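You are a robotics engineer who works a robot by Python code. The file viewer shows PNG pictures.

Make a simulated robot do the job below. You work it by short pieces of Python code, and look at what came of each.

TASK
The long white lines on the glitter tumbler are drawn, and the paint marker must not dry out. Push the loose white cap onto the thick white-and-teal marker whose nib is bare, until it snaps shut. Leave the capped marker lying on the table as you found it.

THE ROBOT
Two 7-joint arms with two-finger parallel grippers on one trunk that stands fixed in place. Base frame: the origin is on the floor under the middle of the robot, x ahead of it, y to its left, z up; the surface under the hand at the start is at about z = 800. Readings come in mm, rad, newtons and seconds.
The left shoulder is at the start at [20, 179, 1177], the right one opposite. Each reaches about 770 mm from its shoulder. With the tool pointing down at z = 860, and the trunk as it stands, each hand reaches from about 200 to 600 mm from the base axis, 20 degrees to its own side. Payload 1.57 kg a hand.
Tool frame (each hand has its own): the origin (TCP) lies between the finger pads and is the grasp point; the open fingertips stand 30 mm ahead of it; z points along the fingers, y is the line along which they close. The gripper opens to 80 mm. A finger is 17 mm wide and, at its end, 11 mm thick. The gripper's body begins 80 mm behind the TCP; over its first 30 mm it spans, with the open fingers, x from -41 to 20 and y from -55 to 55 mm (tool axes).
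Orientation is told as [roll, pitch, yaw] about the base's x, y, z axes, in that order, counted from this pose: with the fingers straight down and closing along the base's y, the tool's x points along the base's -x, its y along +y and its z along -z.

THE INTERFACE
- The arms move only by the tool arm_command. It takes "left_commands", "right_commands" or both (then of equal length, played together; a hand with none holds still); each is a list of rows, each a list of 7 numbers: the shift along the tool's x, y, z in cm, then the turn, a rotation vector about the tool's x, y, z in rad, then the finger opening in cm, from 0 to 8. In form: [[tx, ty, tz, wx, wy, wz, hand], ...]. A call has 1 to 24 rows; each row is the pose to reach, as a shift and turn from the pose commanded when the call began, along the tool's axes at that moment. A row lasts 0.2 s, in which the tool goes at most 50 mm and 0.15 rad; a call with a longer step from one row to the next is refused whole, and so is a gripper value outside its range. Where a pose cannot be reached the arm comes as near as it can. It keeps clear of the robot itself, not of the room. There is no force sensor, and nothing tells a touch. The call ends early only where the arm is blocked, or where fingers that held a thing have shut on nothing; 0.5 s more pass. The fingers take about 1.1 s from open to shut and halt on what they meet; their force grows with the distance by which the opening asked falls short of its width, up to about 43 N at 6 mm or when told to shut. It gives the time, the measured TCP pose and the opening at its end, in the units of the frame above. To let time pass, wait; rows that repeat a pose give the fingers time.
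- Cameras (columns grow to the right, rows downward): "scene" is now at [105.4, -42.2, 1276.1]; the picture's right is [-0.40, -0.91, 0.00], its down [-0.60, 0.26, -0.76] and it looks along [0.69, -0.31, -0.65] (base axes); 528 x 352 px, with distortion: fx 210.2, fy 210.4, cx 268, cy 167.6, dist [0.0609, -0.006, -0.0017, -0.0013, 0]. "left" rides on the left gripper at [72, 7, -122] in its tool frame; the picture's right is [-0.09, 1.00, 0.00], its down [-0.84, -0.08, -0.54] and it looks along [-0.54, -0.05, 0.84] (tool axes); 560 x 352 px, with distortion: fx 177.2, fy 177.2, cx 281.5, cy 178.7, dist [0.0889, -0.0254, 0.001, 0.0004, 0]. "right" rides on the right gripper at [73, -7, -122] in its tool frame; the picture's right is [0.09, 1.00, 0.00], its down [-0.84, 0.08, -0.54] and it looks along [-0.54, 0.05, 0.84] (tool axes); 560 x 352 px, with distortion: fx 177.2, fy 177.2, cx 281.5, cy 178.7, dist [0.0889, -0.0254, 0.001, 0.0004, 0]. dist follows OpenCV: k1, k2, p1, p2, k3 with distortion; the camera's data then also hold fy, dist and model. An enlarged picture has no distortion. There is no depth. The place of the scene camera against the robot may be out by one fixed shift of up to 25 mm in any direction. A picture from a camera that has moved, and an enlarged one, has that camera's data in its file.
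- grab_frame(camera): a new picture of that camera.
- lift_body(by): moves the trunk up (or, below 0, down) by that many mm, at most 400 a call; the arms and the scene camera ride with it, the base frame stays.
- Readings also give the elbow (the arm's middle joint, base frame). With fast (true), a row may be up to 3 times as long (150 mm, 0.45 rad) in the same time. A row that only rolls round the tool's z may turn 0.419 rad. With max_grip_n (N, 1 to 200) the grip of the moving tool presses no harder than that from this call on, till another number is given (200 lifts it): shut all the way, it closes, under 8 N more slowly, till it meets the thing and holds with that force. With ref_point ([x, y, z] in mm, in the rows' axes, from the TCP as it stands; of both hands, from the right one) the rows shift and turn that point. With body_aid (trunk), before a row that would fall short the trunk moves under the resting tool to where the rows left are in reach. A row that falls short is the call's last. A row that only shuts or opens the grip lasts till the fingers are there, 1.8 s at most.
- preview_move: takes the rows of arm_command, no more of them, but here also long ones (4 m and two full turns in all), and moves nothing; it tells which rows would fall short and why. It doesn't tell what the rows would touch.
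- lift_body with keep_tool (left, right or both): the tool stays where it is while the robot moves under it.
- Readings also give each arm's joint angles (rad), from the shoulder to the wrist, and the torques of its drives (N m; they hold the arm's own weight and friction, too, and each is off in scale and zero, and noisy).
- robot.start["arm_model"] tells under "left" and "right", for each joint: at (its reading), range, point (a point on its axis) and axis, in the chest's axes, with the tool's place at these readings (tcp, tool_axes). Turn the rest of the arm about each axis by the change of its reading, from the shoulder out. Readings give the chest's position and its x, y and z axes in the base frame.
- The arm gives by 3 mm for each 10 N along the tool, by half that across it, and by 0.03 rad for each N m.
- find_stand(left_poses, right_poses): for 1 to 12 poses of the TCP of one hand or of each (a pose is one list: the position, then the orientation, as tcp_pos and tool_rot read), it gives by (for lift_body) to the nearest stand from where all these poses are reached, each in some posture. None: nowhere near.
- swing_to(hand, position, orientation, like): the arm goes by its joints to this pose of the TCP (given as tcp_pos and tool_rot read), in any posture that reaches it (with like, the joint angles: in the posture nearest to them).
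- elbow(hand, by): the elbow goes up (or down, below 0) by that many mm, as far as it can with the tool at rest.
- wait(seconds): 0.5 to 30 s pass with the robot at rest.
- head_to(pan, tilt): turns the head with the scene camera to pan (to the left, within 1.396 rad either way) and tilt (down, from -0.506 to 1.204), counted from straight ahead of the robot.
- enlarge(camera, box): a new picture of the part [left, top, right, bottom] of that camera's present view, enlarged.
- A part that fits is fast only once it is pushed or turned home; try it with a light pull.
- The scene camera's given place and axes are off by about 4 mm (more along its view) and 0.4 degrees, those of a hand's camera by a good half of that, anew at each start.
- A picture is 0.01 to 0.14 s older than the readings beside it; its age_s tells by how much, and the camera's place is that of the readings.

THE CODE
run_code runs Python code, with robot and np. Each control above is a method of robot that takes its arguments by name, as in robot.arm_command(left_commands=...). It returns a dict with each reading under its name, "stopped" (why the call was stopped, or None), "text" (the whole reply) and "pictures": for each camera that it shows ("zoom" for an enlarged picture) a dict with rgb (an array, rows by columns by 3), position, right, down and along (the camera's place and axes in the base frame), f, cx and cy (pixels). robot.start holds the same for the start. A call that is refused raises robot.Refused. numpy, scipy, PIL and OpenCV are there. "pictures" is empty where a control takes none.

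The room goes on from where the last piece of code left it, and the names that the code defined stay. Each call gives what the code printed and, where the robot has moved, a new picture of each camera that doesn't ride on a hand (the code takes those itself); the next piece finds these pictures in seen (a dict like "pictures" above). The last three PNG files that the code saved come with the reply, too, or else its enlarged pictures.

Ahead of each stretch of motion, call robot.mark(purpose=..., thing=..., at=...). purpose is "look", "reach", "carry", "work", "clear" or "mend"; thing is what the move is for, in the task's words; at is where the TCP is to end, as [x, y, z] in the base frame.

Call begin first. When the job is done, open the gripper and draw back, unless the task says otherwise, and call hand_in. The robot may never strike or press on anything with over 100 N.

Request:
begin()

```text
The code runs in /workdir/runs/start0.
t: 0.0
left_tcp_pos: [450.7, 108.3, 1065.1]
left_tool_rot: [0.0, -0.002, 0.0]
left_finger_gap: 79.8
left_joint angles: [1.475, 0.489, -1.079, 1.51, 1.449, -2.011, 0.974]
left_joint torques: [14.93, -0.26, 3.63, -0.09, 0.11, -0.13, -0.02]
left_elbow: [287.7, 294.0, 1166.5]
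right_tcp_pos: [459.3, -268.5, 1027.1]
right_tool_rot: [0.0, 0.001, 0.001]
right_finger_gap: 80.0
right_joint angles: [1.353, 0.838, -1.021, 1.478, -1.763, 1.939, -2.578]
right_joint torques: [12.46, 0.99, 3.66, -0.1, -0.1, 0.07, -0.01]
right_elbow: [232.7, -379.2, 1144.7]
trunk travel left (down, up): [-230.0, 340.0]
chest position: [-0.7, -0.1, 1177.0]
chest axes: [[1.0, 0.0, 0.0], [0.0, 1.0, 0.0], [0.0, 0.0, 1.0]]
head pan, tilt: [-0.417, 0.712]
at 0 s; pictures: scene
```

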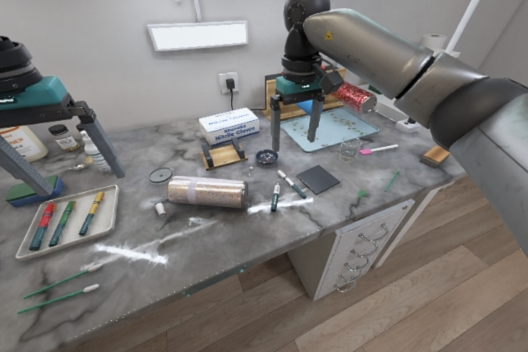

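```python
from PIL import Image
import json
print({k:(v if k not in('pictures',) else list(v.keys())) for k,v in robot.start.items()})
def save(p,name,scale=1):
    im=Image.fromarray(np.asarray(p['rgb']).astype(np.uint8))
    if scale!=1: im=im.resize((im.width*scale,im.height*scale),Image.LANCZOS)
    im.save(name)
z1=robot.enlarge(camera='scene',box=[130,140,350,260])['pictures']['zoom']
print({k:v for k,v in z1.items() if k!='rgb'}, z1['rgb'].shape)
save(z1,'z1.png')
l=robot.grab_frame(camera='left')['pictures']['left']; r=robot.grab_frame(camera='right')['pictures']['right']
save(l,'l.png',2);save(r,'r.png',2)
print({k:v for k,v in l.items() if k!='rgb'})
print({k:v for k,v in r.items() if k!='rgb'})
```

```text
{'stopped': None, 'text': 't: 0.0\nleft_tcp_pos: [450.7, 108.3, 1065.1]\nleft_tool_rot: [0.0, -0.002, 0.0]\nleft_finger_gap: 79.8\nleft_joint angles: [1.475, 0.489, -1.079, 1.51, 1.449, -2.011, 0.974]\nleft_joint torques: [14.93, -0.26, 3.63, -0.09, 0.11, -0.13, -0.02]\nleft_elbow: [287.7, 294.0, 1166.5]\nright_tcp_pos: [459.3, -268.5, 1027.1]\nright_tool_rot: [0.0, 0.001, 0.001]\nright_finger_gap: 80.0\nright_joint angles: [1.353, 0.838, -1.021, 1.478, -1.763, 1.939, -2.578]\nright_joint torques: [12.46, 0.99, 3.66, -0.1, -0.1, 0.07, -0.01]\nright_elbow: [232.7, -379.2, 1144.7]\ntrunk travel left (down, up): [-230.0, 340.0]\nchest position: [-0.7, -0.1, 1177.0]\nchest axes: [[1.0, 0.0, 0.0], [0.0, 1.0, 0.0], [0.0, 0.0, 1.0]]\nhead pan, tilt: [-0.417, 0.712]', 't': 0.0, 'left_tcp_pos': [450.7, 108.3, 1065.1], 'left_tool_rot': [0.0, -0.002, 0.0], 'left_finger_gap': 79.8, 'left_joint angles': [1.475, 0.489, -1.079, 1.51, 1.449, -2.011, 0.974], 'left_joint torques': [14.93, -0.26, 3.63, -0.09, 0.11, -0.13, -0.02], 'left_elbow': [287.7, 294.0, 1166.5], 'right_tcp_pos':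 [459.3, -268.5, 1027.1], 'right_tool_rot': [0.0, 0.001, 0.001], 'right_finger_gap': 80.0, 'right_joint angles': [1.353, 0.838, -1.021, 1.478, -1.763, 1.939, -2.578], 'right_joint torques': [12.46, 0.99, 3.66, -0.1, -0.1, 0.07, -0.01], 'right_elbow': [232.7, -379.2, 1144.7], 'trunk travel left (down, up)': [-230.0, 340.0], 'chest position': [-0.7, -0.1, 1177.0], 'chest axes': [[1.0, 0.0, 0.0], [0.0, 1.0, 0.0], [0.0, 0.0, 1.0]], 'head pan, tilt': [-0.417, 0.712], 'pictures': ['scene', 'right', 'left'], 'arm_model': {'left': {'at': [1.47515, 0.48817, -1.07826, 1.50901, 1.44827, -2.0101, 0.9732], 'range': [[-1.15192, 2.96706], [-0.40143, 2.56563], [-2.56563, 2.56563], [0.03491, 2.51327], [-2.86234, 2.86234], [-2.00713, 2.00713], [-3.00197, 3.00197]], 'point': [[20.0, 113.2, 0.0], [20.0, 179.2, 0.0], [96.8, 220.2, -7.4], [288.9, 293.7, -12.4], [356.8, 244.0, 21.1], [450.1, 107.4, 98.8], [450.0, 107.3, 43.8]], 'axis': [[0.0, -1.0, 0.0], [0.0956, 0.0, 0.9954], [-0.8792, -0.469, 0.0844], [0.1365, -0.4176, -0.8983], [-0.5099, 0.7478, -0.4251], [-0.8262, -0.5633, 0.0002], [0.0002, 0.0, 1.0]], 'slides': [False, False, False, False, False, False, False], 'tcp': [450.0, 107.3, -111.2], 'tool_axes': [[-1.0, -0.0008, 0.0002], [-0.0008, 1.0, 0.0], [-0.0002, 0.0, -1.0]]}, 'right': {'at': [1.35333, 0.83811, -1.02014, 1.47864, -1.76348, 1.93836, -2.5775], 'range': [[-1.15192, 2.96706], [-0.40143, 2.56563], [-2.56563, 2.56563], [0.03491, 2.51327], [-2.86234, 2.86234], [-2.00713, 2.00713], [-3.00197, 3.00197]], 'point': [[20.0, -113.2, 0.0], [20.0, -179.2, 0.0], [77.1, -244.2, -12.6], [230.9, -379.5, -31.4], [315.2, -359.0, -5.6], [459.4, -267.8, 60.1], [459.4, -267.8, 5.1]], 'axis': [[0.0, -1.0, 0.0], [-0.2158, 0.0, -0.9764], [0.6531, -0.7434, -0.1443], [-0.1959, -0.35, 0.916], [0.7885, 0.4992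, 0.3593], [-0.5347, 0.845, -0.0006], [0.0003, -0.0005, -1.0]], 'slides': [False, False, False, False, False, False, False], 'tcp': [459.4, -267.9, -149.9], 'tool_axes': [[-1.0, -0.0001, -0.0003], [-0.0001, 1.0, -0.0005], [0.0003, -0.0005, -1.0]]}}}
{'position': array([ 105.4,  -42.2, 1276.1]), 'right': array([-0.4046, -0.9145,  0.    ]), 'down': array([-0.5974,  0.2643, -0.7571]), 'along': array([ 0.6924, -0.3064, -0.6533]), 'f': 514.6, 'cx': 328.8, 'cy': 98.8, 'age_s': 0.023} (354, 528, 3)
{'position': array([ 377.4,  113.7, 1186.2]), 'right': array([ 0.0913,  0.9958, -0.0014]), 'down': array([ 0.8368, -0.076 ,  0.5421]), 'along': array([ 0.5398, -0.0506, -0.8403]), 'f': 177.2, 'cx': 281.5, 'cy': 178.7, 'fy': 177.2, 'dist': array([ 0.0889, -0.0254,  0.001 ,  0.0004,  0.    ]), 'model': 'radial', 'age_s': 0.045}
{'position': array([ 387.8, -275.4, 1148.6]), 'right': array([-9.280e-02,  9.956e-01, -6.000e-04]), 'down': array([0.8358, 0.0782, 0.5433]), 'along': array([ 0.541 ,  0.0499, -0.8395]), 'f': 177.2, 'cx': 281.5, 'cy': 178.7, 'fy': 177.2, 'dist': array([ 0.0889, -0.0254,  0.001 ,  0.0004,  0.    ]), 'model': 'radial', 'age_s': 0.05}
at 0 s; pictures: z1.png, l.png, r.png
```

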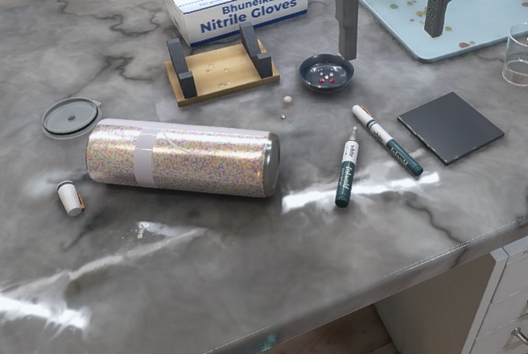

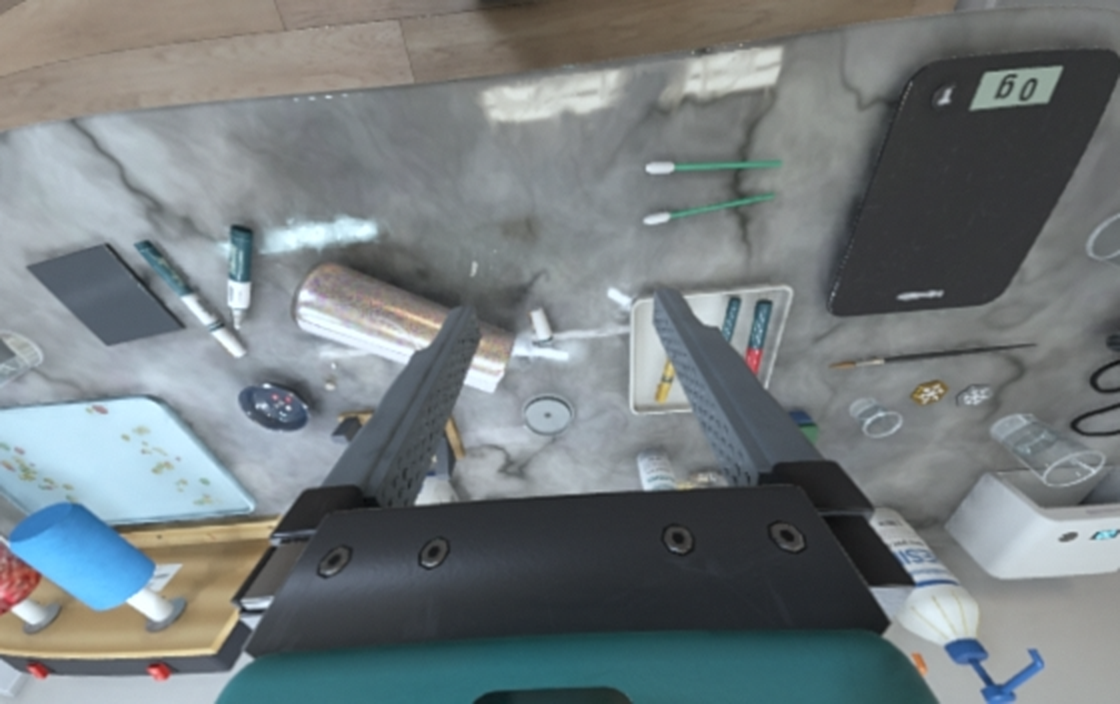

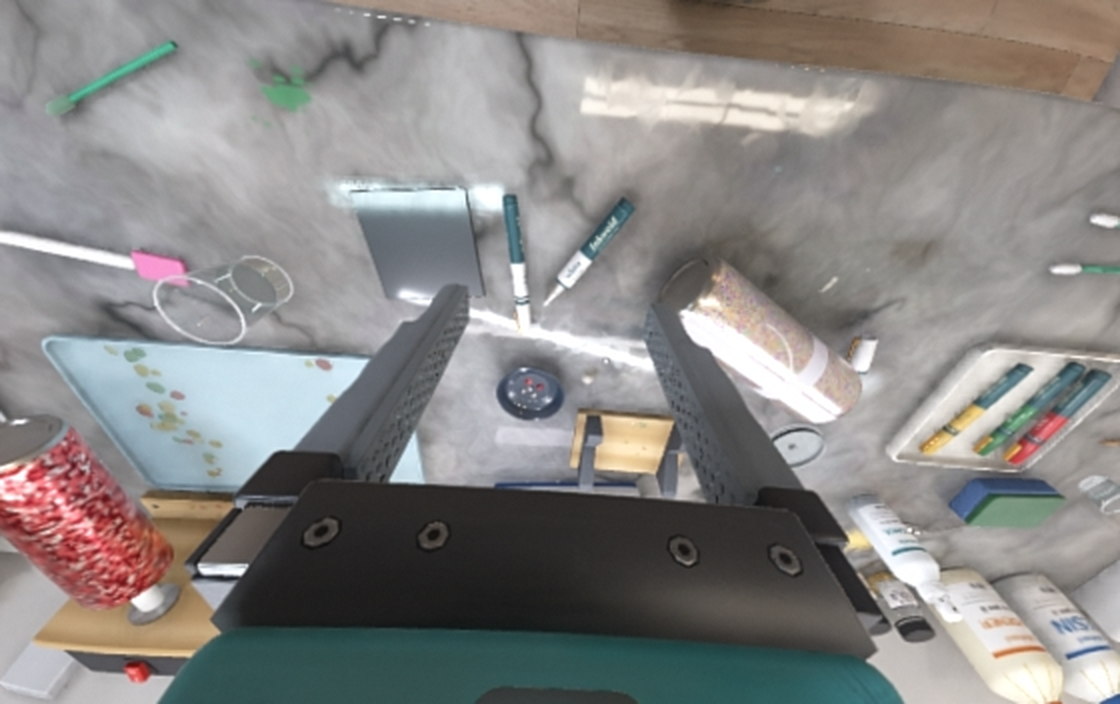

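```python
def zoom(cam,box,name=None,scale=2):
    p=robot.enlarge(camera=cam,box=box)['pictures']['zoom']
    if name: save(p,name,scale)
    return p
zc=zoom('scene',[130,185,196,229],'zc.png')
zm=zoom('scene',[245,163,329,219],'zm.png')
zlc=zoom('left',[238,140,308,184],'zlc.png')
for p in (zc,zm,zlc): print({k:v for k,v in p.items() if k!='rgb'}, p['rgb'].shape)
```

```text
{'position': array([ 105.4,  -42.2, 1276.1]), 'right': array([-0.4046, -0.9145,  0.    ]), 'down': array([-0.5974,  0.2643, -0.7571]), 'along': array([ 0.6924, -0.3064, -0.6533]), 'f': 1705.9, 'cx': 1098.1, 'cy': -138.9, 'age_s': 0.023} (354, 528, 3)
{'position': array([ 105.4,  -42.2, 1276.1]), 'right': array([-0.4046, -0.9145,  0.    ]), 'down': array([-0.5974,  0.2643, -0.7571]), 'along': array([ 0.6924, -0.3064, -0.6533]), 'f': 1326.0, 'cx': 144.8, 'cy': 29.8, 'age_s': 0.023} (354, 528, 3)
{'position': array([ 377.4,  113.7, 1186.2]), 'right': array([ 0.0913,  0.9958, -0.0014]), 'down': array([ 0.8368, -0.076 ,  0.5421]), 'along': array([ 0.5398, -0.0506, -0.8403]), 'f': 1412.6, 'cx': 346.8, 'cy': 307.7, 'age_s': 0.045} (350, 560, 3)
at 0 s; pictures: zc.png, zm.png, zlc.png
```

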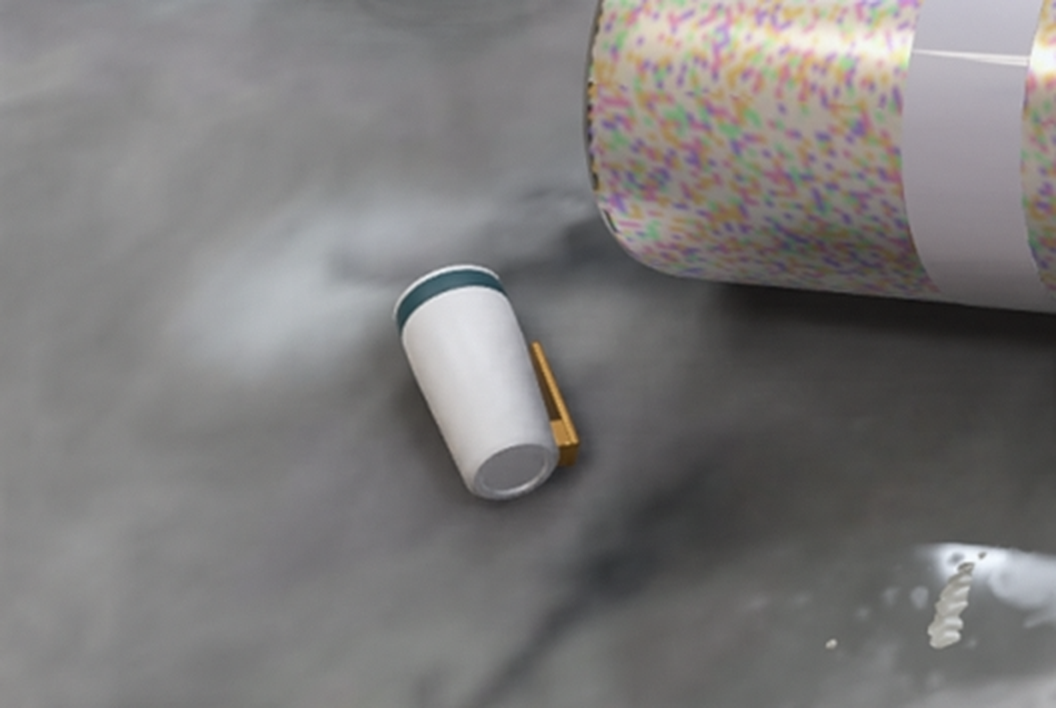

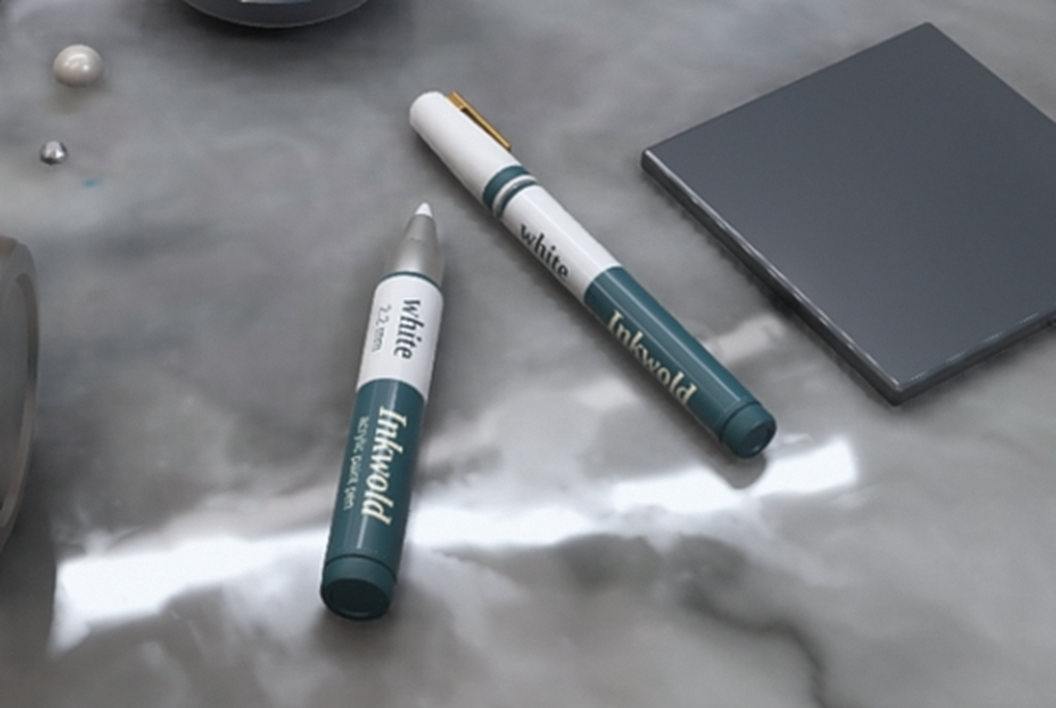

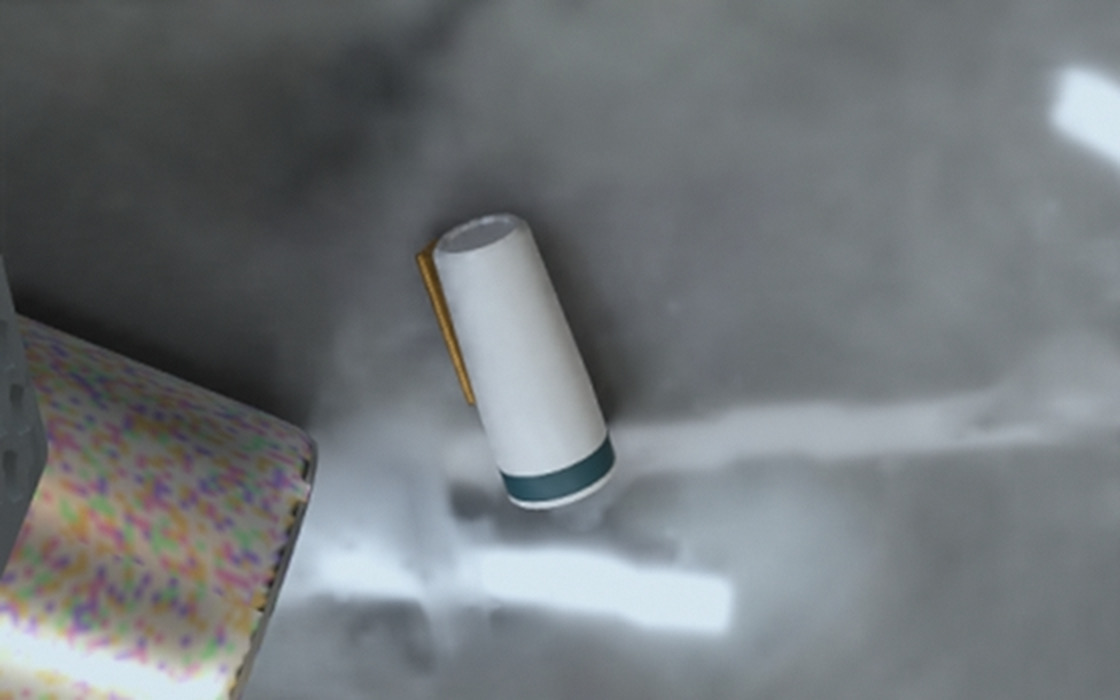

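```python
zrm=zoom('right',[245,92,355,162],'zrm.png')
zlm=zoom('left',[60,105,170,180],'zlm.png')
zrc=zoom('right',[395,155,465,199],'zrc.png')
for p in (zrm,zlm,zrc): print({k:v for k,v in p.items() if k!='rgb'}, p['rgb'].shape)
```

```text
{'position': array([ 387.8, -275.4, 1148.6]), 'right': array([-9.280e-02,  9.956e-01, -6.000e-04]), 'down': array([0.8358, 0.0782, 0.5433]), 'along': array([ 0.541 ,  0.0499, -0.8395]), 'f': 904.1, 'cx': 187.8, 'cy': 434.2, 'age_s': 0.05} (350, 560, 3)
{'position': array([ 377.4,  113.7, 1186.2]), 'right': array([ 0.0913,  0.9958, -0.0014]), 'down': array([ 0.8368, -0.076 ,  0.5421]), 'along': array([ 0.5398, -0.0506, -0.8403]), 'f': 858.1, 'cx': 1040.1, 'cy': 344.2, 'age_s': 0.045} (350, 560, 3)
{'position': array([ 387.8, -275.4, 1148.6]), 'right': array([-9.280e-02,  9.956e-01, -6.000e-04]), 'down': array([0.8358, 0.0782, 0.5433]), 'along': array([ 0.541 ,  0.0499, -0.8395]), 'f': 1454.2, 'cx': -880.3, 'cy': 189.3, 'age_s': 0.05} (350, 560, 3)
at 0 s; pictures: zrm.png, zlm.png, zrc.png
```

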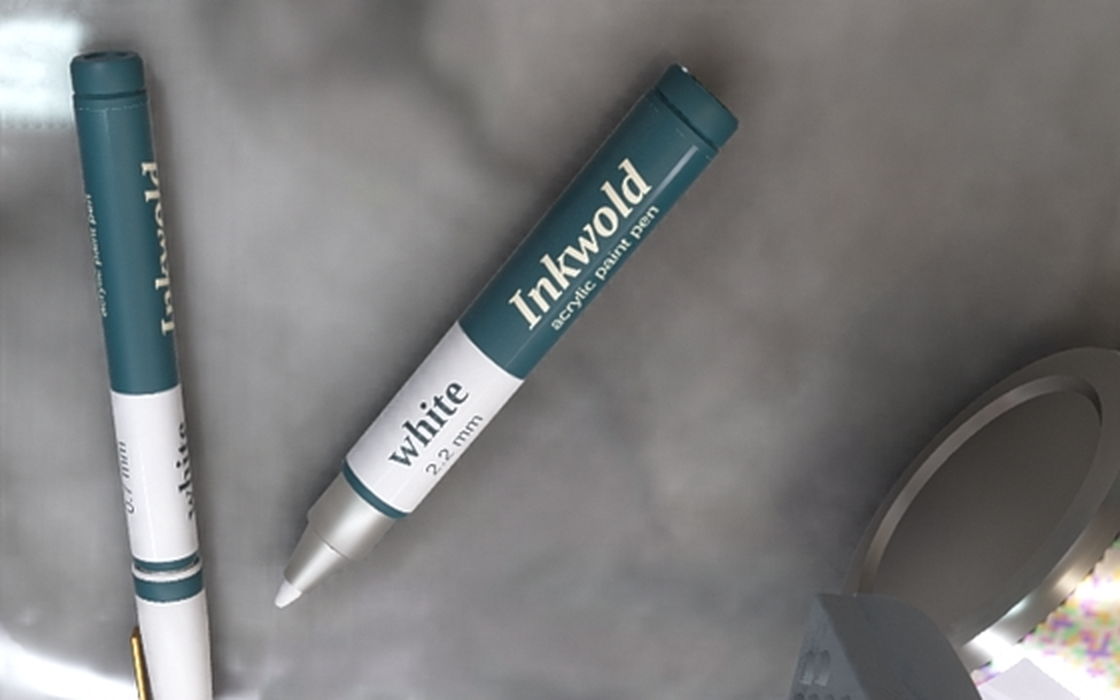

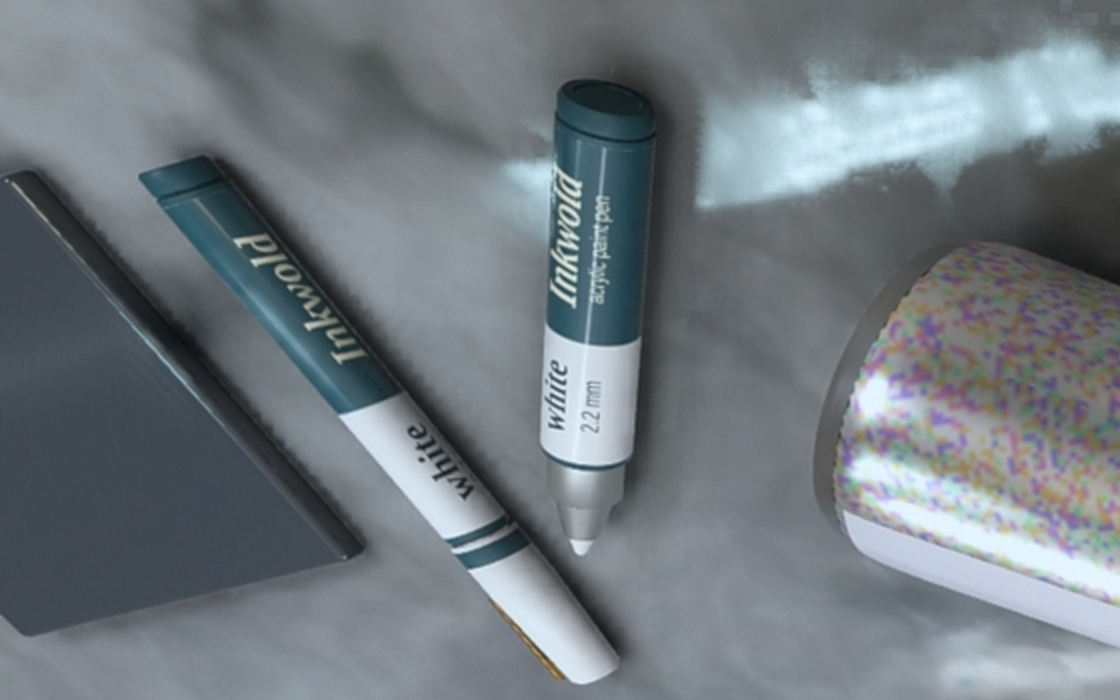

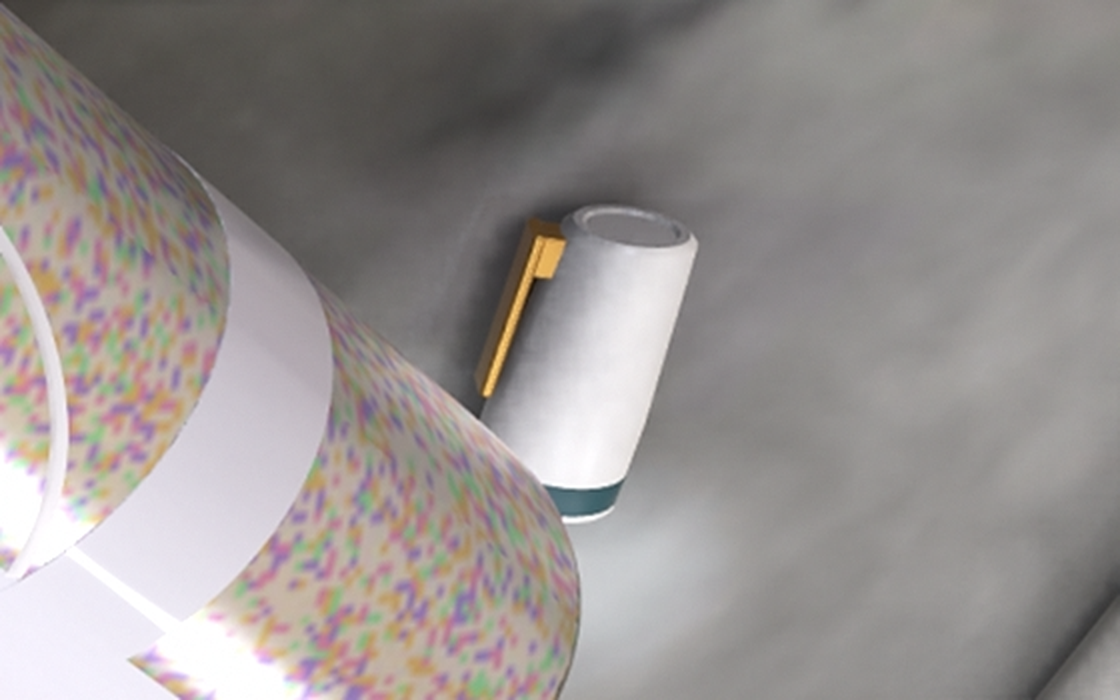

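```python
import cv2
from scipy.spatial.transform import Rotation as Rot
np.set_printoptions(precision=2,suppress=True)
def ray(p,u,v,s=2):
    u=(u+0.5)/s-0.5; v=(v+0.5)/s-0.5
    if 'dist' in p:
        K=np.array([[p['f'],0,p['cx']],[0,p['fy'],p['cy']],[0,0,1.]])
        x,y=cv2.undistortPoints(np.array([[[u,v]]],float),K,np.array(p['dist']))[0,0]
    else: x=(u-p['cx'])/p['f']; y=(v-p['cy'])/p['f']
    d=x*np.array(p['right'])+y*np.array(p['down'])+np.array(p['along'])
    return np.array(p['position'],float),d/np.linalg.norm(d)
def tri(*rays):
    A=np.zeros((3,3));b=np.zeros(3)
    for o,d in rays:
        M=np.eye(3)-np.outer(d,d);A+=M;b+=M@o
    X=np.linalg.solve(A,b)
    return X,[round(float(np.linalg.norm(np.cross(X-o,d))),1) for o,d in rays]
def onz(r,z):
    o,d=r; return o+d*(z-o[2])/d[2]
def proj(p,X,s=2):
    q=np.asarray(X,float)-p['position']
    x=q@p['right']/(q@p['along']); y=q@p['down']/(q@p['along'])
    if 'dist' in p:
        k1,k2,p1,p2,k3=p['dist']; r2=x*x+y*y; c=1+k1*r2+k2*r2*r2
        x,y=x*c+2*p1*x*y+p2*(r2+2*x*x), y*c+p1*(r2+2*y*y)+2*p2*x*y
    return np.stack([(p['f']*x+p['cx']+.5)*s-.5,(p.get('fy',p['f'])*y+p['cy']+.5)*s-.5],-1)
F={'nib':[ray(zm,424,204),ray(zrm,279,605),ray(zlm,581,553)],
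'butt':[ray(zm,355,597),ray(zrm,709,93),ray(zlm,607,98)],
'captop':[ray(zc,514,470),ray(zrc,630,227),ray(zlc,479,235)]}
for k,v in F.items():
    print(k,'all',tri(*v),'hands',tri(v[1],v[2]),'s+r',tri(v[0],v[1]),'s+l',tri(v[0],v[2]))
```

```text
nib all (array([ 547.04, -279.36,  801.58]), [5.7, 1.9, 4.1]) hands (array([ 546.8 , -281.01,  805.39]), [0.6, 0.6]) s+r (array([ 555.28, -280.84,  786.93]), [0.7, 0.7]) s+l (array([ 542.96, -274.4 ,  806.82]), [4.5, 4.5])
butt all (array([ 440.36, -209.78,  801.6 ]), [6.0, 1.4, 5.0]) hands (array([ 441.01, -211.73,  806.6 ]), [0.5, 0.5]) s+r (array([ 443.36, -208.34,  790.12]), [0.5, 0.5]) s+l (array([ 438.17, -206.92,  805.57]), [5.3, 5.3])
captop all (array([553.18,  70.18, 800.57]), [7.3, 3.1, 5.6]) hands (array([553.13,  65.27, 805.89]), [0.7, 0.7]) s+r (array([559.61,  79.09, 790.09]), [2.1, 2.1]) s+l (array([547.62,  70.08, 806.17]), [6.1, 6.1])
at 0 s; pictures: none, as the robot has not moved
```

```python
zf1=zoom('scene',[230,60,380,160],'zf1.png')
zf2=zoom('scene',[0,70,200,203],'zf2.png')
zf3=zoom('left',[190,120,400,260],'zf3.png')
```

```text
at 0 s; pictures: zf1.png, zf2.png, zf3.png
```

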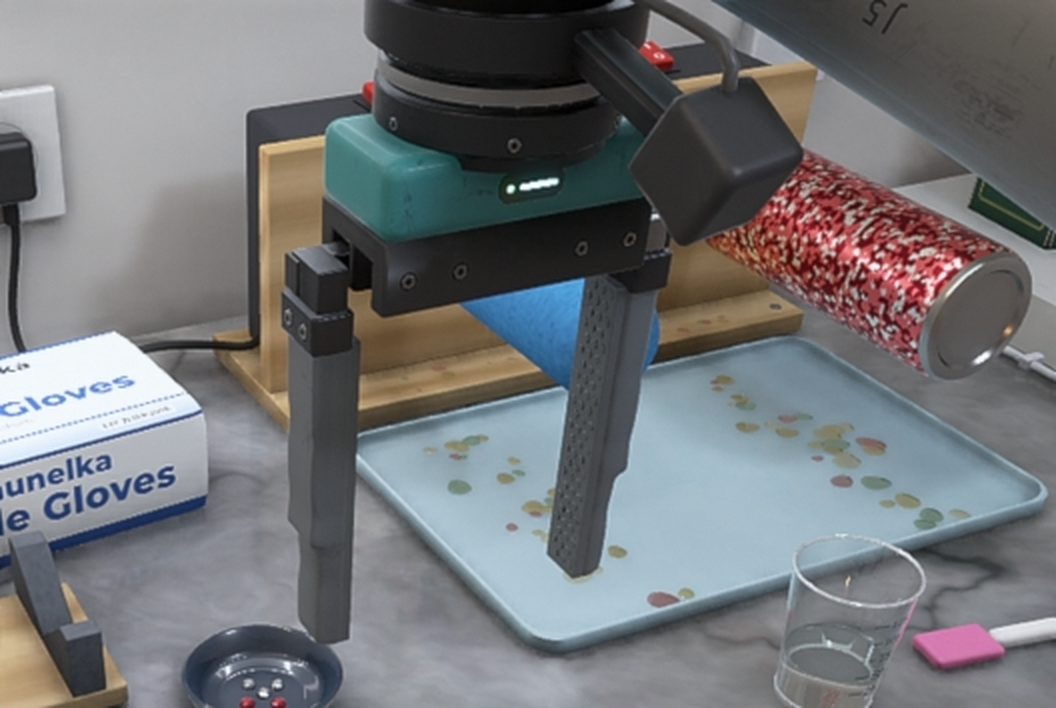

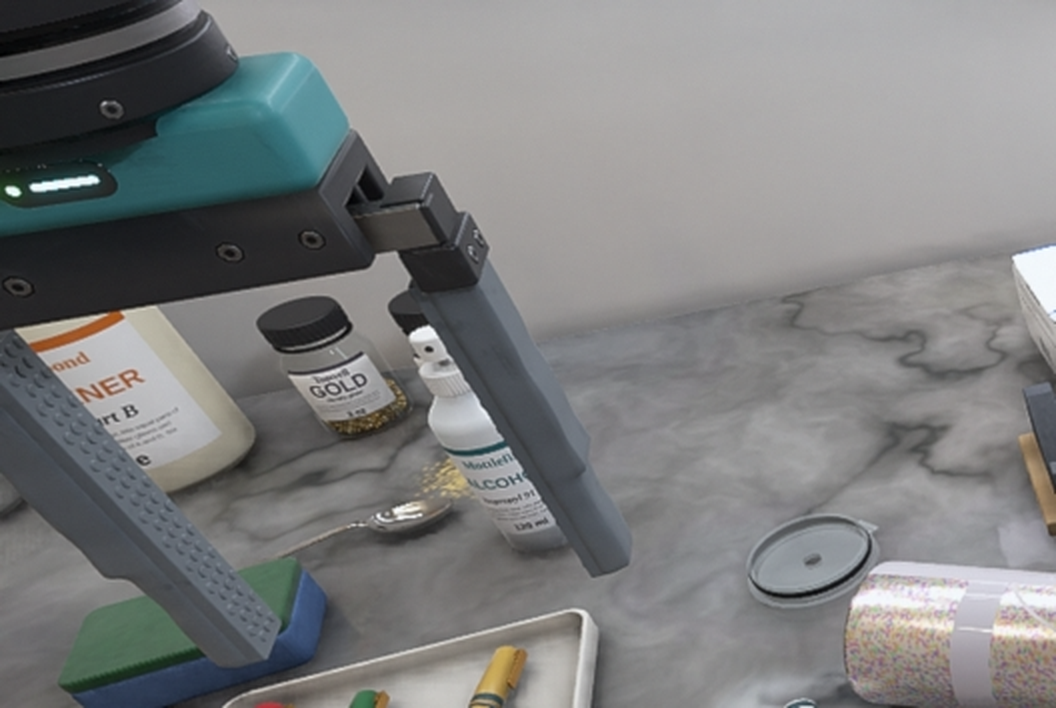

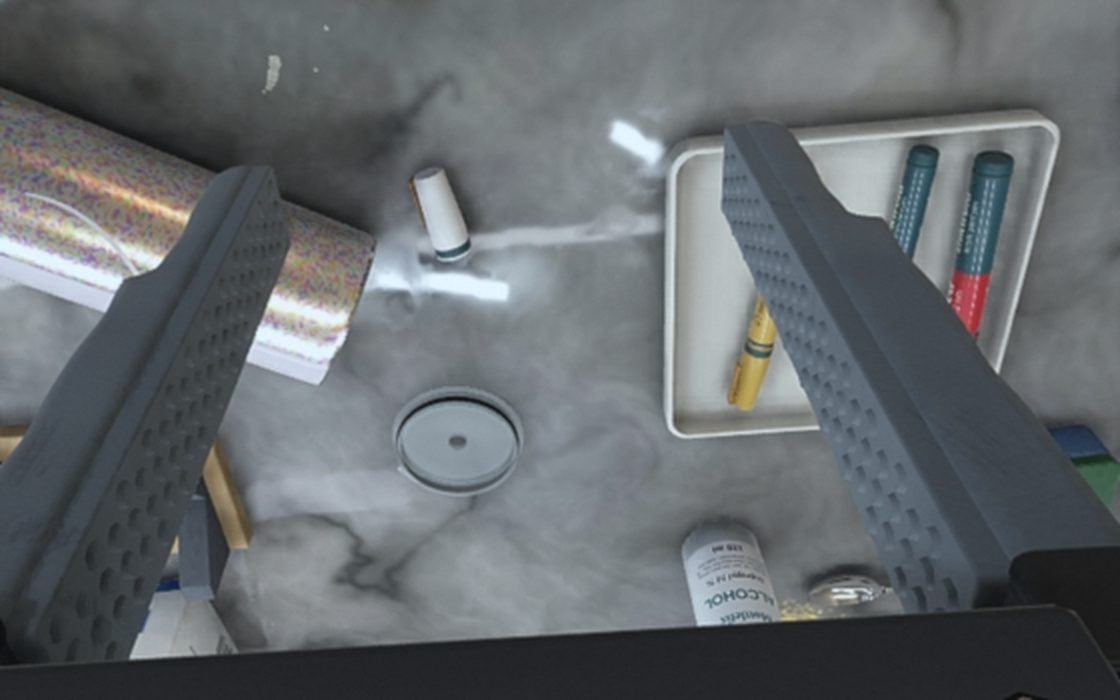

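```python
from PIL import ImageDraw
R0=np.diag([-1.,1,-1])
def Rtool(rpy): return Rot.from_euler('xyz',rpy).as_matrix()@R0
def rpy_of(R): return Rot.from_matrix(R@R0.T).as_euler('xyz')
S=robot.start
def pose(st,h): return np.array(st[h+'_tcp_pos'],float),Rtool(st[h+'_tool_rot'])
sc=robot.grab_frame(camera='scene')['pictures']['scene']
full={'scene':sc,'left':l,'right':r}
# crude scene shift
A=np.zeros((3,3));b=np.zeros(3)
pts={k:tri(v[1],v[2])[0] for k,v in F.items()}
obs=[(F[k][0],pts[k]) for k in F]
pl,Rl=pose(S,'left');pr,Rr=pose(S,'right')
for (o,d),X in obs:
    M=np.eye(3)-np.outer(d,d);A+=M;b+=M@(X-o)
shift=np.linalg.solve(A,b);print('shift',shift)
def zoom_at(cam,X,half=20,fullp=None,sh=None):
    fp=fullp or full[cam]
    Xs=np.asarray(X,float)-(shift if cam=='scene' else 0)
    u,v=proj(fp,Xs,1)
    H,W=fp['rgb'].shape[:2]
    hw=half*W/H
    l_=int(np.clip(u-hw,0,W-2*hw-1));t_=int(np.clip(v-half,0,H-2*half-1))
    p=zoom(cam,[l_,t_,int(l_+2*hw),int(t_+2*half)])
    return p,proj(p,Xs,1)
def crop(p,c,n=100):
    x0=int(round(c[0]))-n//2;y0=int(round(c[1]))-n//2
    im=Image.fromarray(p['rgb'].astype(np.uint8)).crop((x0,y0,x0+n,y0+n))
    q=dict(p);q['rgb']=np.array(im);q['cx']=p['cx']-x0;q['cy']=p['cy']-y0
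    return q
def montage(tiles,cols,name,s=2):
    n=tiles[0]['rgb'].shape[0]*s
    rows=(len(tiles)+cols-1)//cols
    M=Image.new('RGB',(cols*n,rows*n))
    for i,t in enumerate(tiles):
        M.paste(Image.fromarray(t['rgb']).resize((n,n),Image.LANCZOS),((i%cols)*n,(i//cols)*n))
    M.save(name)
P={'nib':pts['nib'],'captop':pts['captop'],
'pearl':tri(ray(l,331,384),ray(r,588,378))[0],
'steel':tri(ray(l,333,366),ray(r,606,362))[0],
'lid':tri(ray(l,548,416),ray(r,797,445))[0],
'spot':onz(ray(zf3,316,70),798)}
print(P)
T1=[]
for cam in ('scene','left','right'):
    for k,X in P.items():
        p,c=zoom_at(cam,X,29); T1.append(crop(p,c))
montage(T1,6,'m1.png')
T2=[]
for cam in ('scene','hand'):
  for h,(p0,R_) in (('left',(pl,Rl)),('right',(pr,Rr))):
    for y in (-40,40):
        p,c=zoom_at('scene' if cam=='scene' else h,p0+R_@np.array([0,y,30]),29); T2.append(crop(p,c,150))
montage(T2,4,'m2.png')
```

```text
shift [ 8.18 -9.17  1.12]
{'nib': array([ 546.8 , -281.01,  805.39]), 'captop': array([553.13,  65.27, 805.89]), 'pearl': array([ 640.94, -221.82,  796.47]), 'steel': array([ 612.15, -204.37,  800.08]), 'lid': array([714.08,  60.34, 808.56]), 'spot': array([501.29,  21.44, 798.  ])}
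at 0 s; pictures: m1.png, m2.png
```

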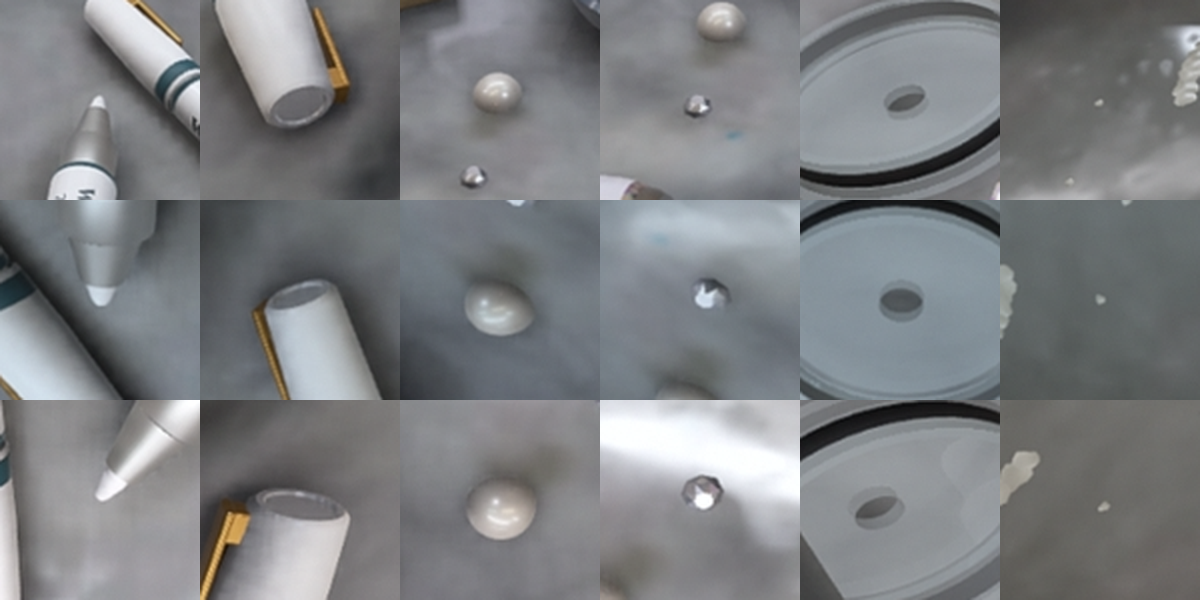

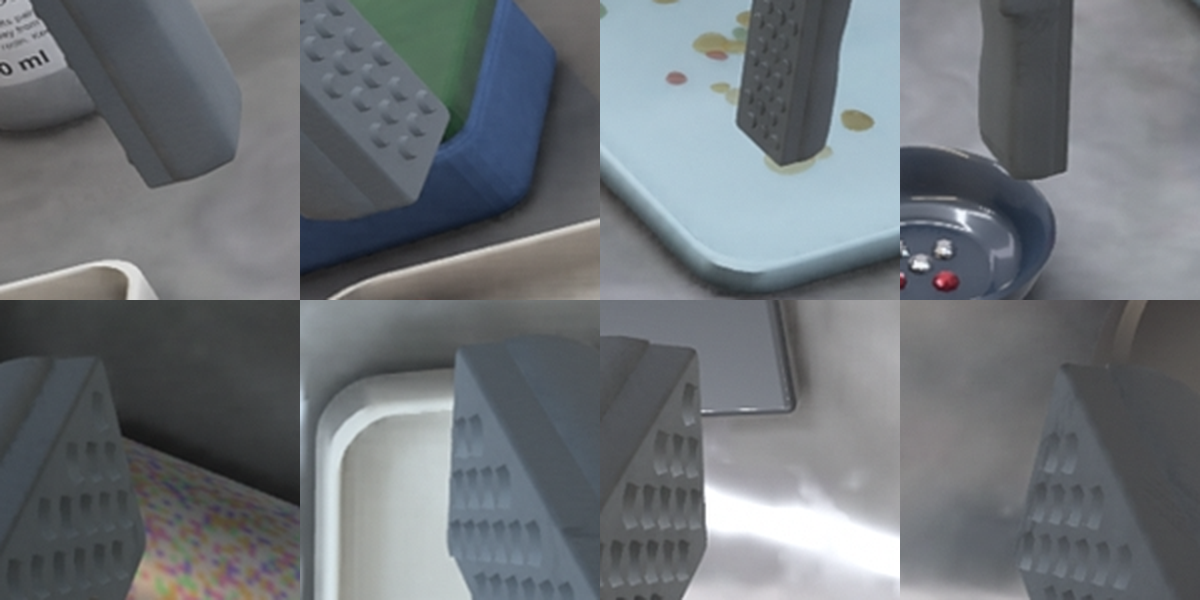

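```python
from scipy.optimize import least_squares
def nxy(p,u,v,s=2):
    u=(u+0.5)/s-0.5; v=(v+0.5)/s-0.5
    return np.array([(u-p['cx'])/p['f'],(v-p['cy'])/p['f']])
def camR(p):
    M=np.stack([p['right'],p['down'],p['along']],1);U,_,Vt=np.linalg.svd(M);return U@Vt
OBS=[] # cam, pic, name, xy
px=[(98,97),(301,105),(498,93),(697,106),(906,100),(1099,103),
(102,305),(299,295),(499,308),(711,294),(901,301),(1100,299),
(98,498),(301,504),(502,509),(703,493),(879,508),(1104,507)]
names=list(P)
for i,(u,v) in enumerate(px):
    OBS.append((('scene','left','right')[i//6],T1[i],names[i%6],nxy(T1[i],u-200*(i%6),v-200*(i//6))))
for cam,p,u,v in (('scene',zm,355,597),('right',zrm,709,93),('left',zlm,607,98)): OBS.append((cam,p,'butt',nxy(p,u,v)))
FIX=[]
for i,h,y,x,u,v in [(0,'left',-1,1,151,188),(1,'left',1,1,415,202),(1,'left',1,-1,449,113),(2,'right',-1,1,783,166),(2,'right',-1,-1,736,121),(3,'right',1,1,1067,172),
 (4,'left',-1,1,102,359),(4,'left',-1,-1,145,545),(5,'left',1,1,456,349),(5,'left',1,-1,448,548),(6,'right',-1,1,696,349),(6,'right',-1,-1,706,545),(7,'right',1,1,1061,364),(7,'right',1,-1,1016,550)]:
    FIX.append(('scene' if i<4 else h,T2[i],pose(S,h),x,y,nxy(T2[i],u-300*(i%4),v-300*(i//4))))
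P['butt']=pts['butt'];names=list(P)
CI={'scene':0,'left':1,'right':2}
def cpose(p,c):
    R=camR(p); return p['position']+R@c[:3],R@Rot.from_rotvec(c[3:]).as_matrix()
def rp(p,c,X):
    o,R=cpose(p,c);q=R.T@(X-o);return q[:2]/q[2]
def res(x):
    C=x[:18].reshape(3,6);g=x[18:21];X=x[21:].reshape(-1,3);r_=[]
    for cam,p,n,xy in OBS: r_+=list((rp(p,C[CI[cam]],X[names.index(n)])-xy)/0.001)
    for cam,p,(p0,R_),sx,sy,xy in FIX: r_+=list((rp(p,C[CI[cam]],p0+R_@(g*[sx,sy,1]))-xy)/0.002)
    r_+=list(C[0,:3]/14)+list(C[0,3:]/0.006)+list(C[1:,:3].ravel()/2)+list(C[1:,3:].ravel()/0.004)+list((g-[8.5,40,30])/0.4)
    return np.array(r_)
x0=np.r_[np.zeros(18),8.5,40,30,np.array([P[n] for n in names]).ravel()]
so=least_squares(res,x0,x_scale='jac')
C=so.x[:18].reshape(3,6)
print(C[:,:3],np.degrees(C[:,3:]),so.x[18:21]);print(dict(zip(names,so.x[21:].reshape(-1,3))));print(so.fun)
sd=np.sqrt(np.diag(np.linalg.inv(so.jac.T@so.jac)));print(sd[21:].reshape(-1,3))
def fix(p,cam):
    o,R=cpose(p,C[CI[cam]]);q=dict(p);q['position']=o;q['right'],q['down'],q['along']=R.T;return q
```

```text
[[ 5.18 -8.99  9.85]
 [ 1.34 -0.17  0.79]
 [ 2.32 -0.66  1.91]] [[-0.18 -0.09  0.11]
 [ 0.04 -0.15  0.13]
 [-0.05  0.04 -0.29]] [ 8.15 40.87 29.89]
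{'nib': array([ 545.61, -278.87,  806.76]), 'captop': array([551.5 ,  65.63, 806.03]), 'pearl': array([ 638.99, -219.34,  800.32]), 'steel': array([ 610.09, -201.66,  799.18]), 'lid': array([716.06,  60.05, 805.87]), 'spot': array([500.59,  22.39, 798.44]), 'butt': array([ 440.43, -210.32,  807.07])}
[ 0.44  0.12 -0.09  0.12 -0.41 -0.07  0.07 -0.1  -0.29  0.24  0.03 -0.37
  0.01 -0.36 -0.1  -0.13 -0.08 -0.03  0.04 -0.07 -0.2   0.24  0.17  0.13
  0.13  0.47 -0.03  0.19 -0.15 -0.1   0.02  0.02 -0.05 -0.1  -0.01 -0.36
 -0.05  0.36  0.02  0.05 -0.12  0.16 -0.4   0.08  0.15 -0.06  0.38 -0.12
 -0.25 -0.16  0.07  0.27  0.39 -0.41 -0.18  0.24  0.62  0.19  0.03  0.16
 -0.14 -0.58  0.16 -0.04  0.17  0.66  0.18 -0.73 -0.29 -0.1   0.37 -0.64
  0.7  -0.51 -0.27  0.33  0.67 -0.09  0.4   1.16 -0.33  0.96  0.18 -0.67
  0.55 -0.2   0.18 -1.28 -0.87  2.17 -0.27]
[[1.03 0.7  1.65]
 [1.05 0.58 1.62]
 [1.3  0.7  1.7 ]
 [1.16 0.64 1.62]
 [1.7  0.78 1.93]
 [0.89 0.5  1.48]
 [0.73 0.48 1.33]]
at 0 s; pictures: none, as the robot has not moved
```

```python
zcF,zlcF,zrcF=fix(zc,'scene'),fix(zlc,'left'),fix(zrc,'right')
zmF,zlmF,zrmF=fix(zm,'scene'),fix(zlm,'left'),fix(zrm,'right')
Xs=dict(zip(names,so.x[21:].reshape(-1,3)))
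def axdist(r_,a,d):
    o,e=r_; n=np.cross(e,d); nn=np.linalg.norm(n)
    dist=(a-o)@n/nn
    t=np.linalg.solve(np.array([[e@e,-e@d],[e@d,-d@d]]),np.array([(a-o)@e,(a-o)@d]))[1]
    return t,dist
mb=Xs['butt'];md=Xs['nib']-mb;ML=np.linalg.norm(md);md/=ML
print('marker L',ML,np.degrees(np.arctan2(md[1],md[0])))
for u,v in [(672,66),(738,123),(458,322),(524,379),(345,459),(411,513),(342,472),(397,518),(308,514),(354,560),(307,524),(345,557),(285,579),(301,593)]:
    print((u,v),np.array(axdist(ray(zrmF,u,v),mb,md)))
# cap
E=[(zcF,[(404,345),(433,415),(466,484),(508,300),(530,355)]),(zlcF,[(530,230),(568,330),(607,432),(499,472),(478,412),(436,262)]),(zrcF,[(697,250),(664,360),(626,478),(484,412),(560,262)])]
def res2(x):
    d=Rot.from_euler('zy',[0,0]).apply([np.cos(x[0])*np.cos(x[1]),np.sin(x[0])*np.cos(x[1]),np.sin(x[1])]);r_=[]
    for p,L in E:
        for u,v in L:
            t,di=axdist(ray(p,u,v),Xs['captop'],d); r_.append(abs(di)-x[2]-x[3]*t)
    return r_
s2=least_squares(res2,[0.25,0,8,0.04]);print(np.degrees(s2.x[:2]),s2.x[2],s2.x[3],s2.fun)
x=s2.x;cd=np.array([np.cos(x[0])*np.cos(x[1]),np.sin(x[0])*np.cos(x[1]),np.sin(x[1])]);ct=Xs['captop']
e1=np.cross([0,0,1],cd);e1/=np.linalg.norm(e1);e2=np.cross(cd,e1)
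for nm,rr in {'cliptop':[ray(zcF,578,444),ray(zlcF,417,256),ray(zrcF,538,236)],'clipend':[ray(zcF,538,342),ray(zlcF,470,404),ray(zrcF,485,395)]}.items():
    X,e=tri(*rr);print(nm,X,e,np.array([cd,e1,e2])@(X-ct))
def overlay(p,a,d,prof,name=None,s=2,im=None,col=(255,0,0)):
    if im is None:
        im=Image.fromarray(p['rgb'].astype(np.uint8));im=im.resize((im.width*s,im.height*s),Image.LANCZOS)
    D=ImageDraw.Draw(im);e1=np.cross([0,0,1],d);e1/=np.linalg.norm(e1);e2=np.cross(d,e1)
    for t,r_ in prof:
        for th in np.linspace(0,2*np.pi,48,endpoint=False):
            u,v=proj(p,a+d*t+r_*(np.cos(th)*e1+np.sin(th)*e2),s);D.rectangle([u-.5,v-.5,u+.5,v+.5],fill=col)
    if name: im.save(name)
    return im
capprof=[(t,x[2]+x[3]*t) for t in (1,20,40,45)]
overlay(zcF,ct,cd,capprof,'o1.png');overlay(zlcF,ct,cd,capprof,'o2.png');overlay(zrcF,ct,cd,capprof,'o3.png')
for z in (820,840,860): 
    X=onz(ray(zlcF,316,450),z);print('tumbler corner',X,np.array([cd,e1,e2])@(X-ct))
    X=onz(ray(zlcF,240,695),z);print('tumbler rim',X,np.array([cd,e1,e2])@(X-ct))
```

```text
marker L 125.5501922959113 -33.09283057124688
(672, 66) [ 0.93 -7.92]
(738, 123) [0.28 7.21]
(458, 322) [58.41 -8.33]
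(524, 379) [58.06  7.98]
(345, 459) [92.8  -8.35]
(411, 513) [92.19  8.28]
(342, 472) [95.2  -7.19]
(397, 518) [94.86  6.84]
(308, 514) [106.34  -7.09]
(354, 560) [107.3    5.77]
(307, 524) [108.07  -5.98]
(345, 557) [108.08   4.02]
(285, 579) [120.02  -2.33]
(301, 593) [120.06   1.95]
[10.5   3.42] 7.097061140650629 0.048448319548148336 [-0.1   0.33  0.16 -0.2   0.46  0.27  0.12 -0.01 -0.16  0.31 -0.04  0.12
  0.1  -0.2   0.13 -1.28]
cliptop [555.29  55.91 803.64] [0.2, 0.1, 0.2] [  1.82 -10.24  -2.51]
clipend [579.83  60.44 805.23] [0.3, 0.2, 0.2] [ 26.82 -10.26  -2.41]
tumbler corner [577.72  38.8  820.  ] [ 21.7  -31.16  12.69]
tumbler rim [620.14  19.59 820.  ] [ 59.83 -57.77  10.41]
tumbler corner [566.78  42.97 840.  ] [ 12.91 -25.06  33.26]
tumbler rim [606.88  24.81 840.  ] [ 48.96 -50.22  31.1 ]
tumbler corner [555.84  47.14 860.  ] [  4.12 -18.97  53.82]
tumbler rim [593.61  30.04 860.  ] [ 38.09 -42.67  51.79]
at 0 s; pictures: o1.png, o2.png, o3.png
```

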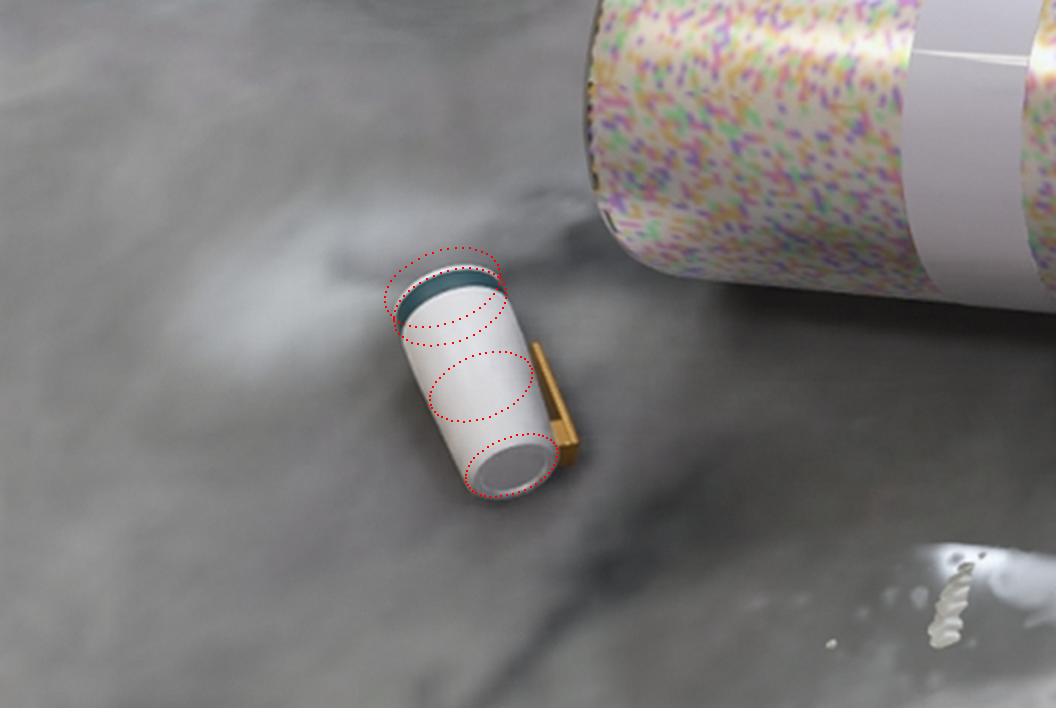

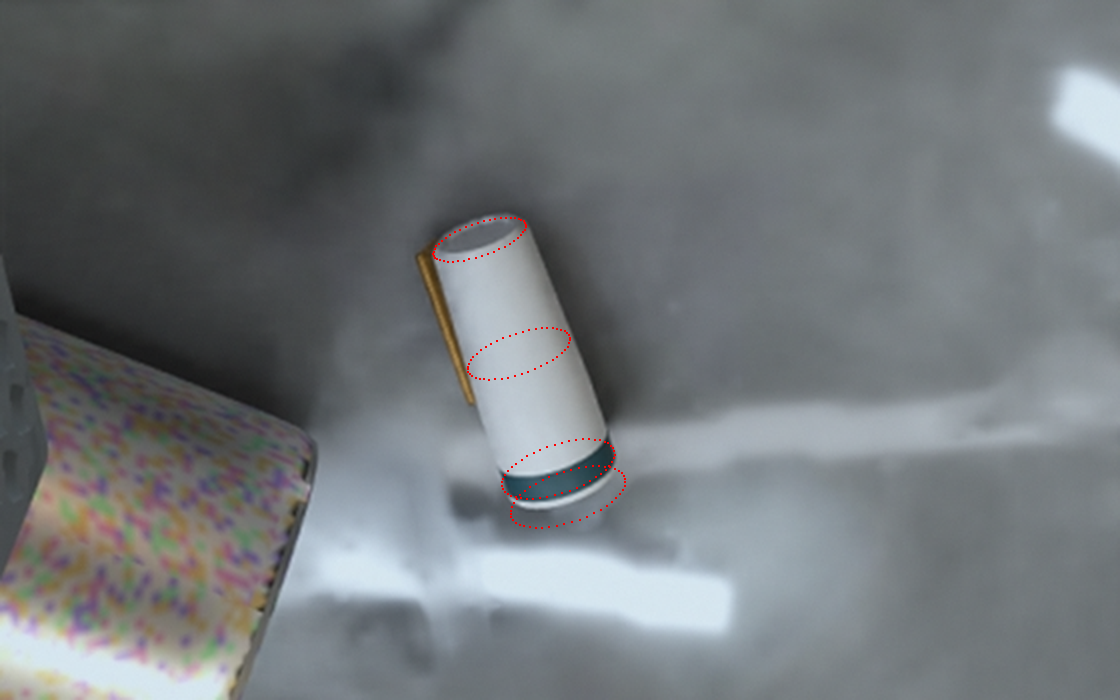

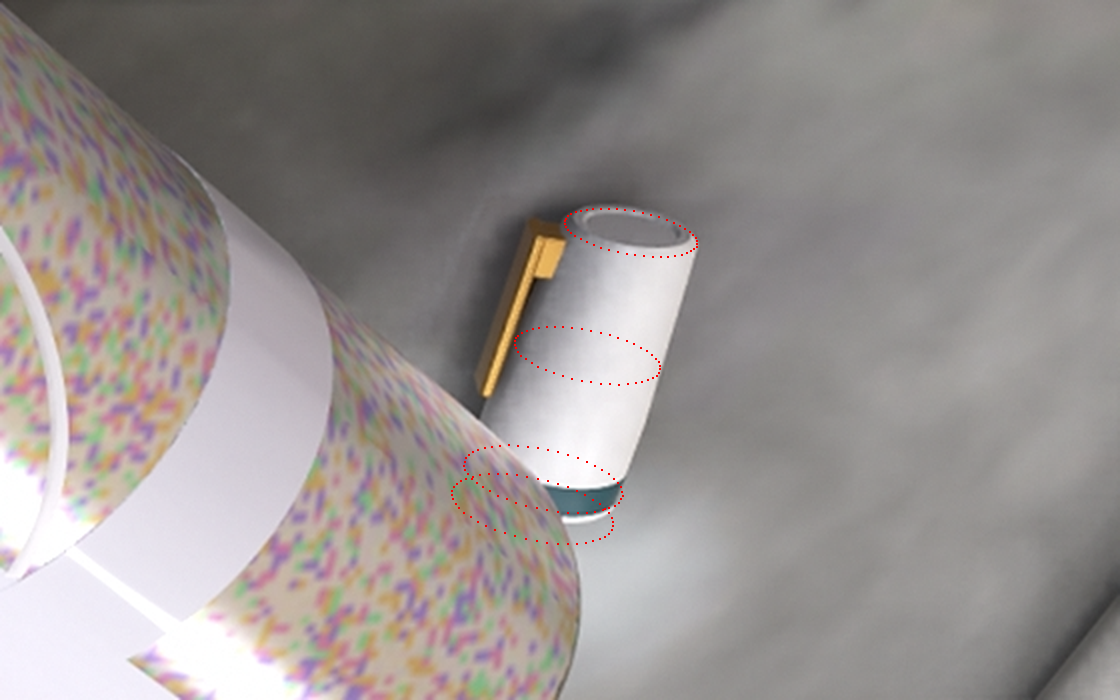

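```python
zt1=fix(zoom('scene',[140,160,230,220],'zt1.png'),'scene')
zt2=fix(zoom('left',[205,140,309,205],'zt2.png'),'left')
zt3=fix(zoom('right',[320,122,472,217],'zt3.png'),'right')
```

```text
at 0 s; pictures: zt1.png, zt2.png, zt3.png
```

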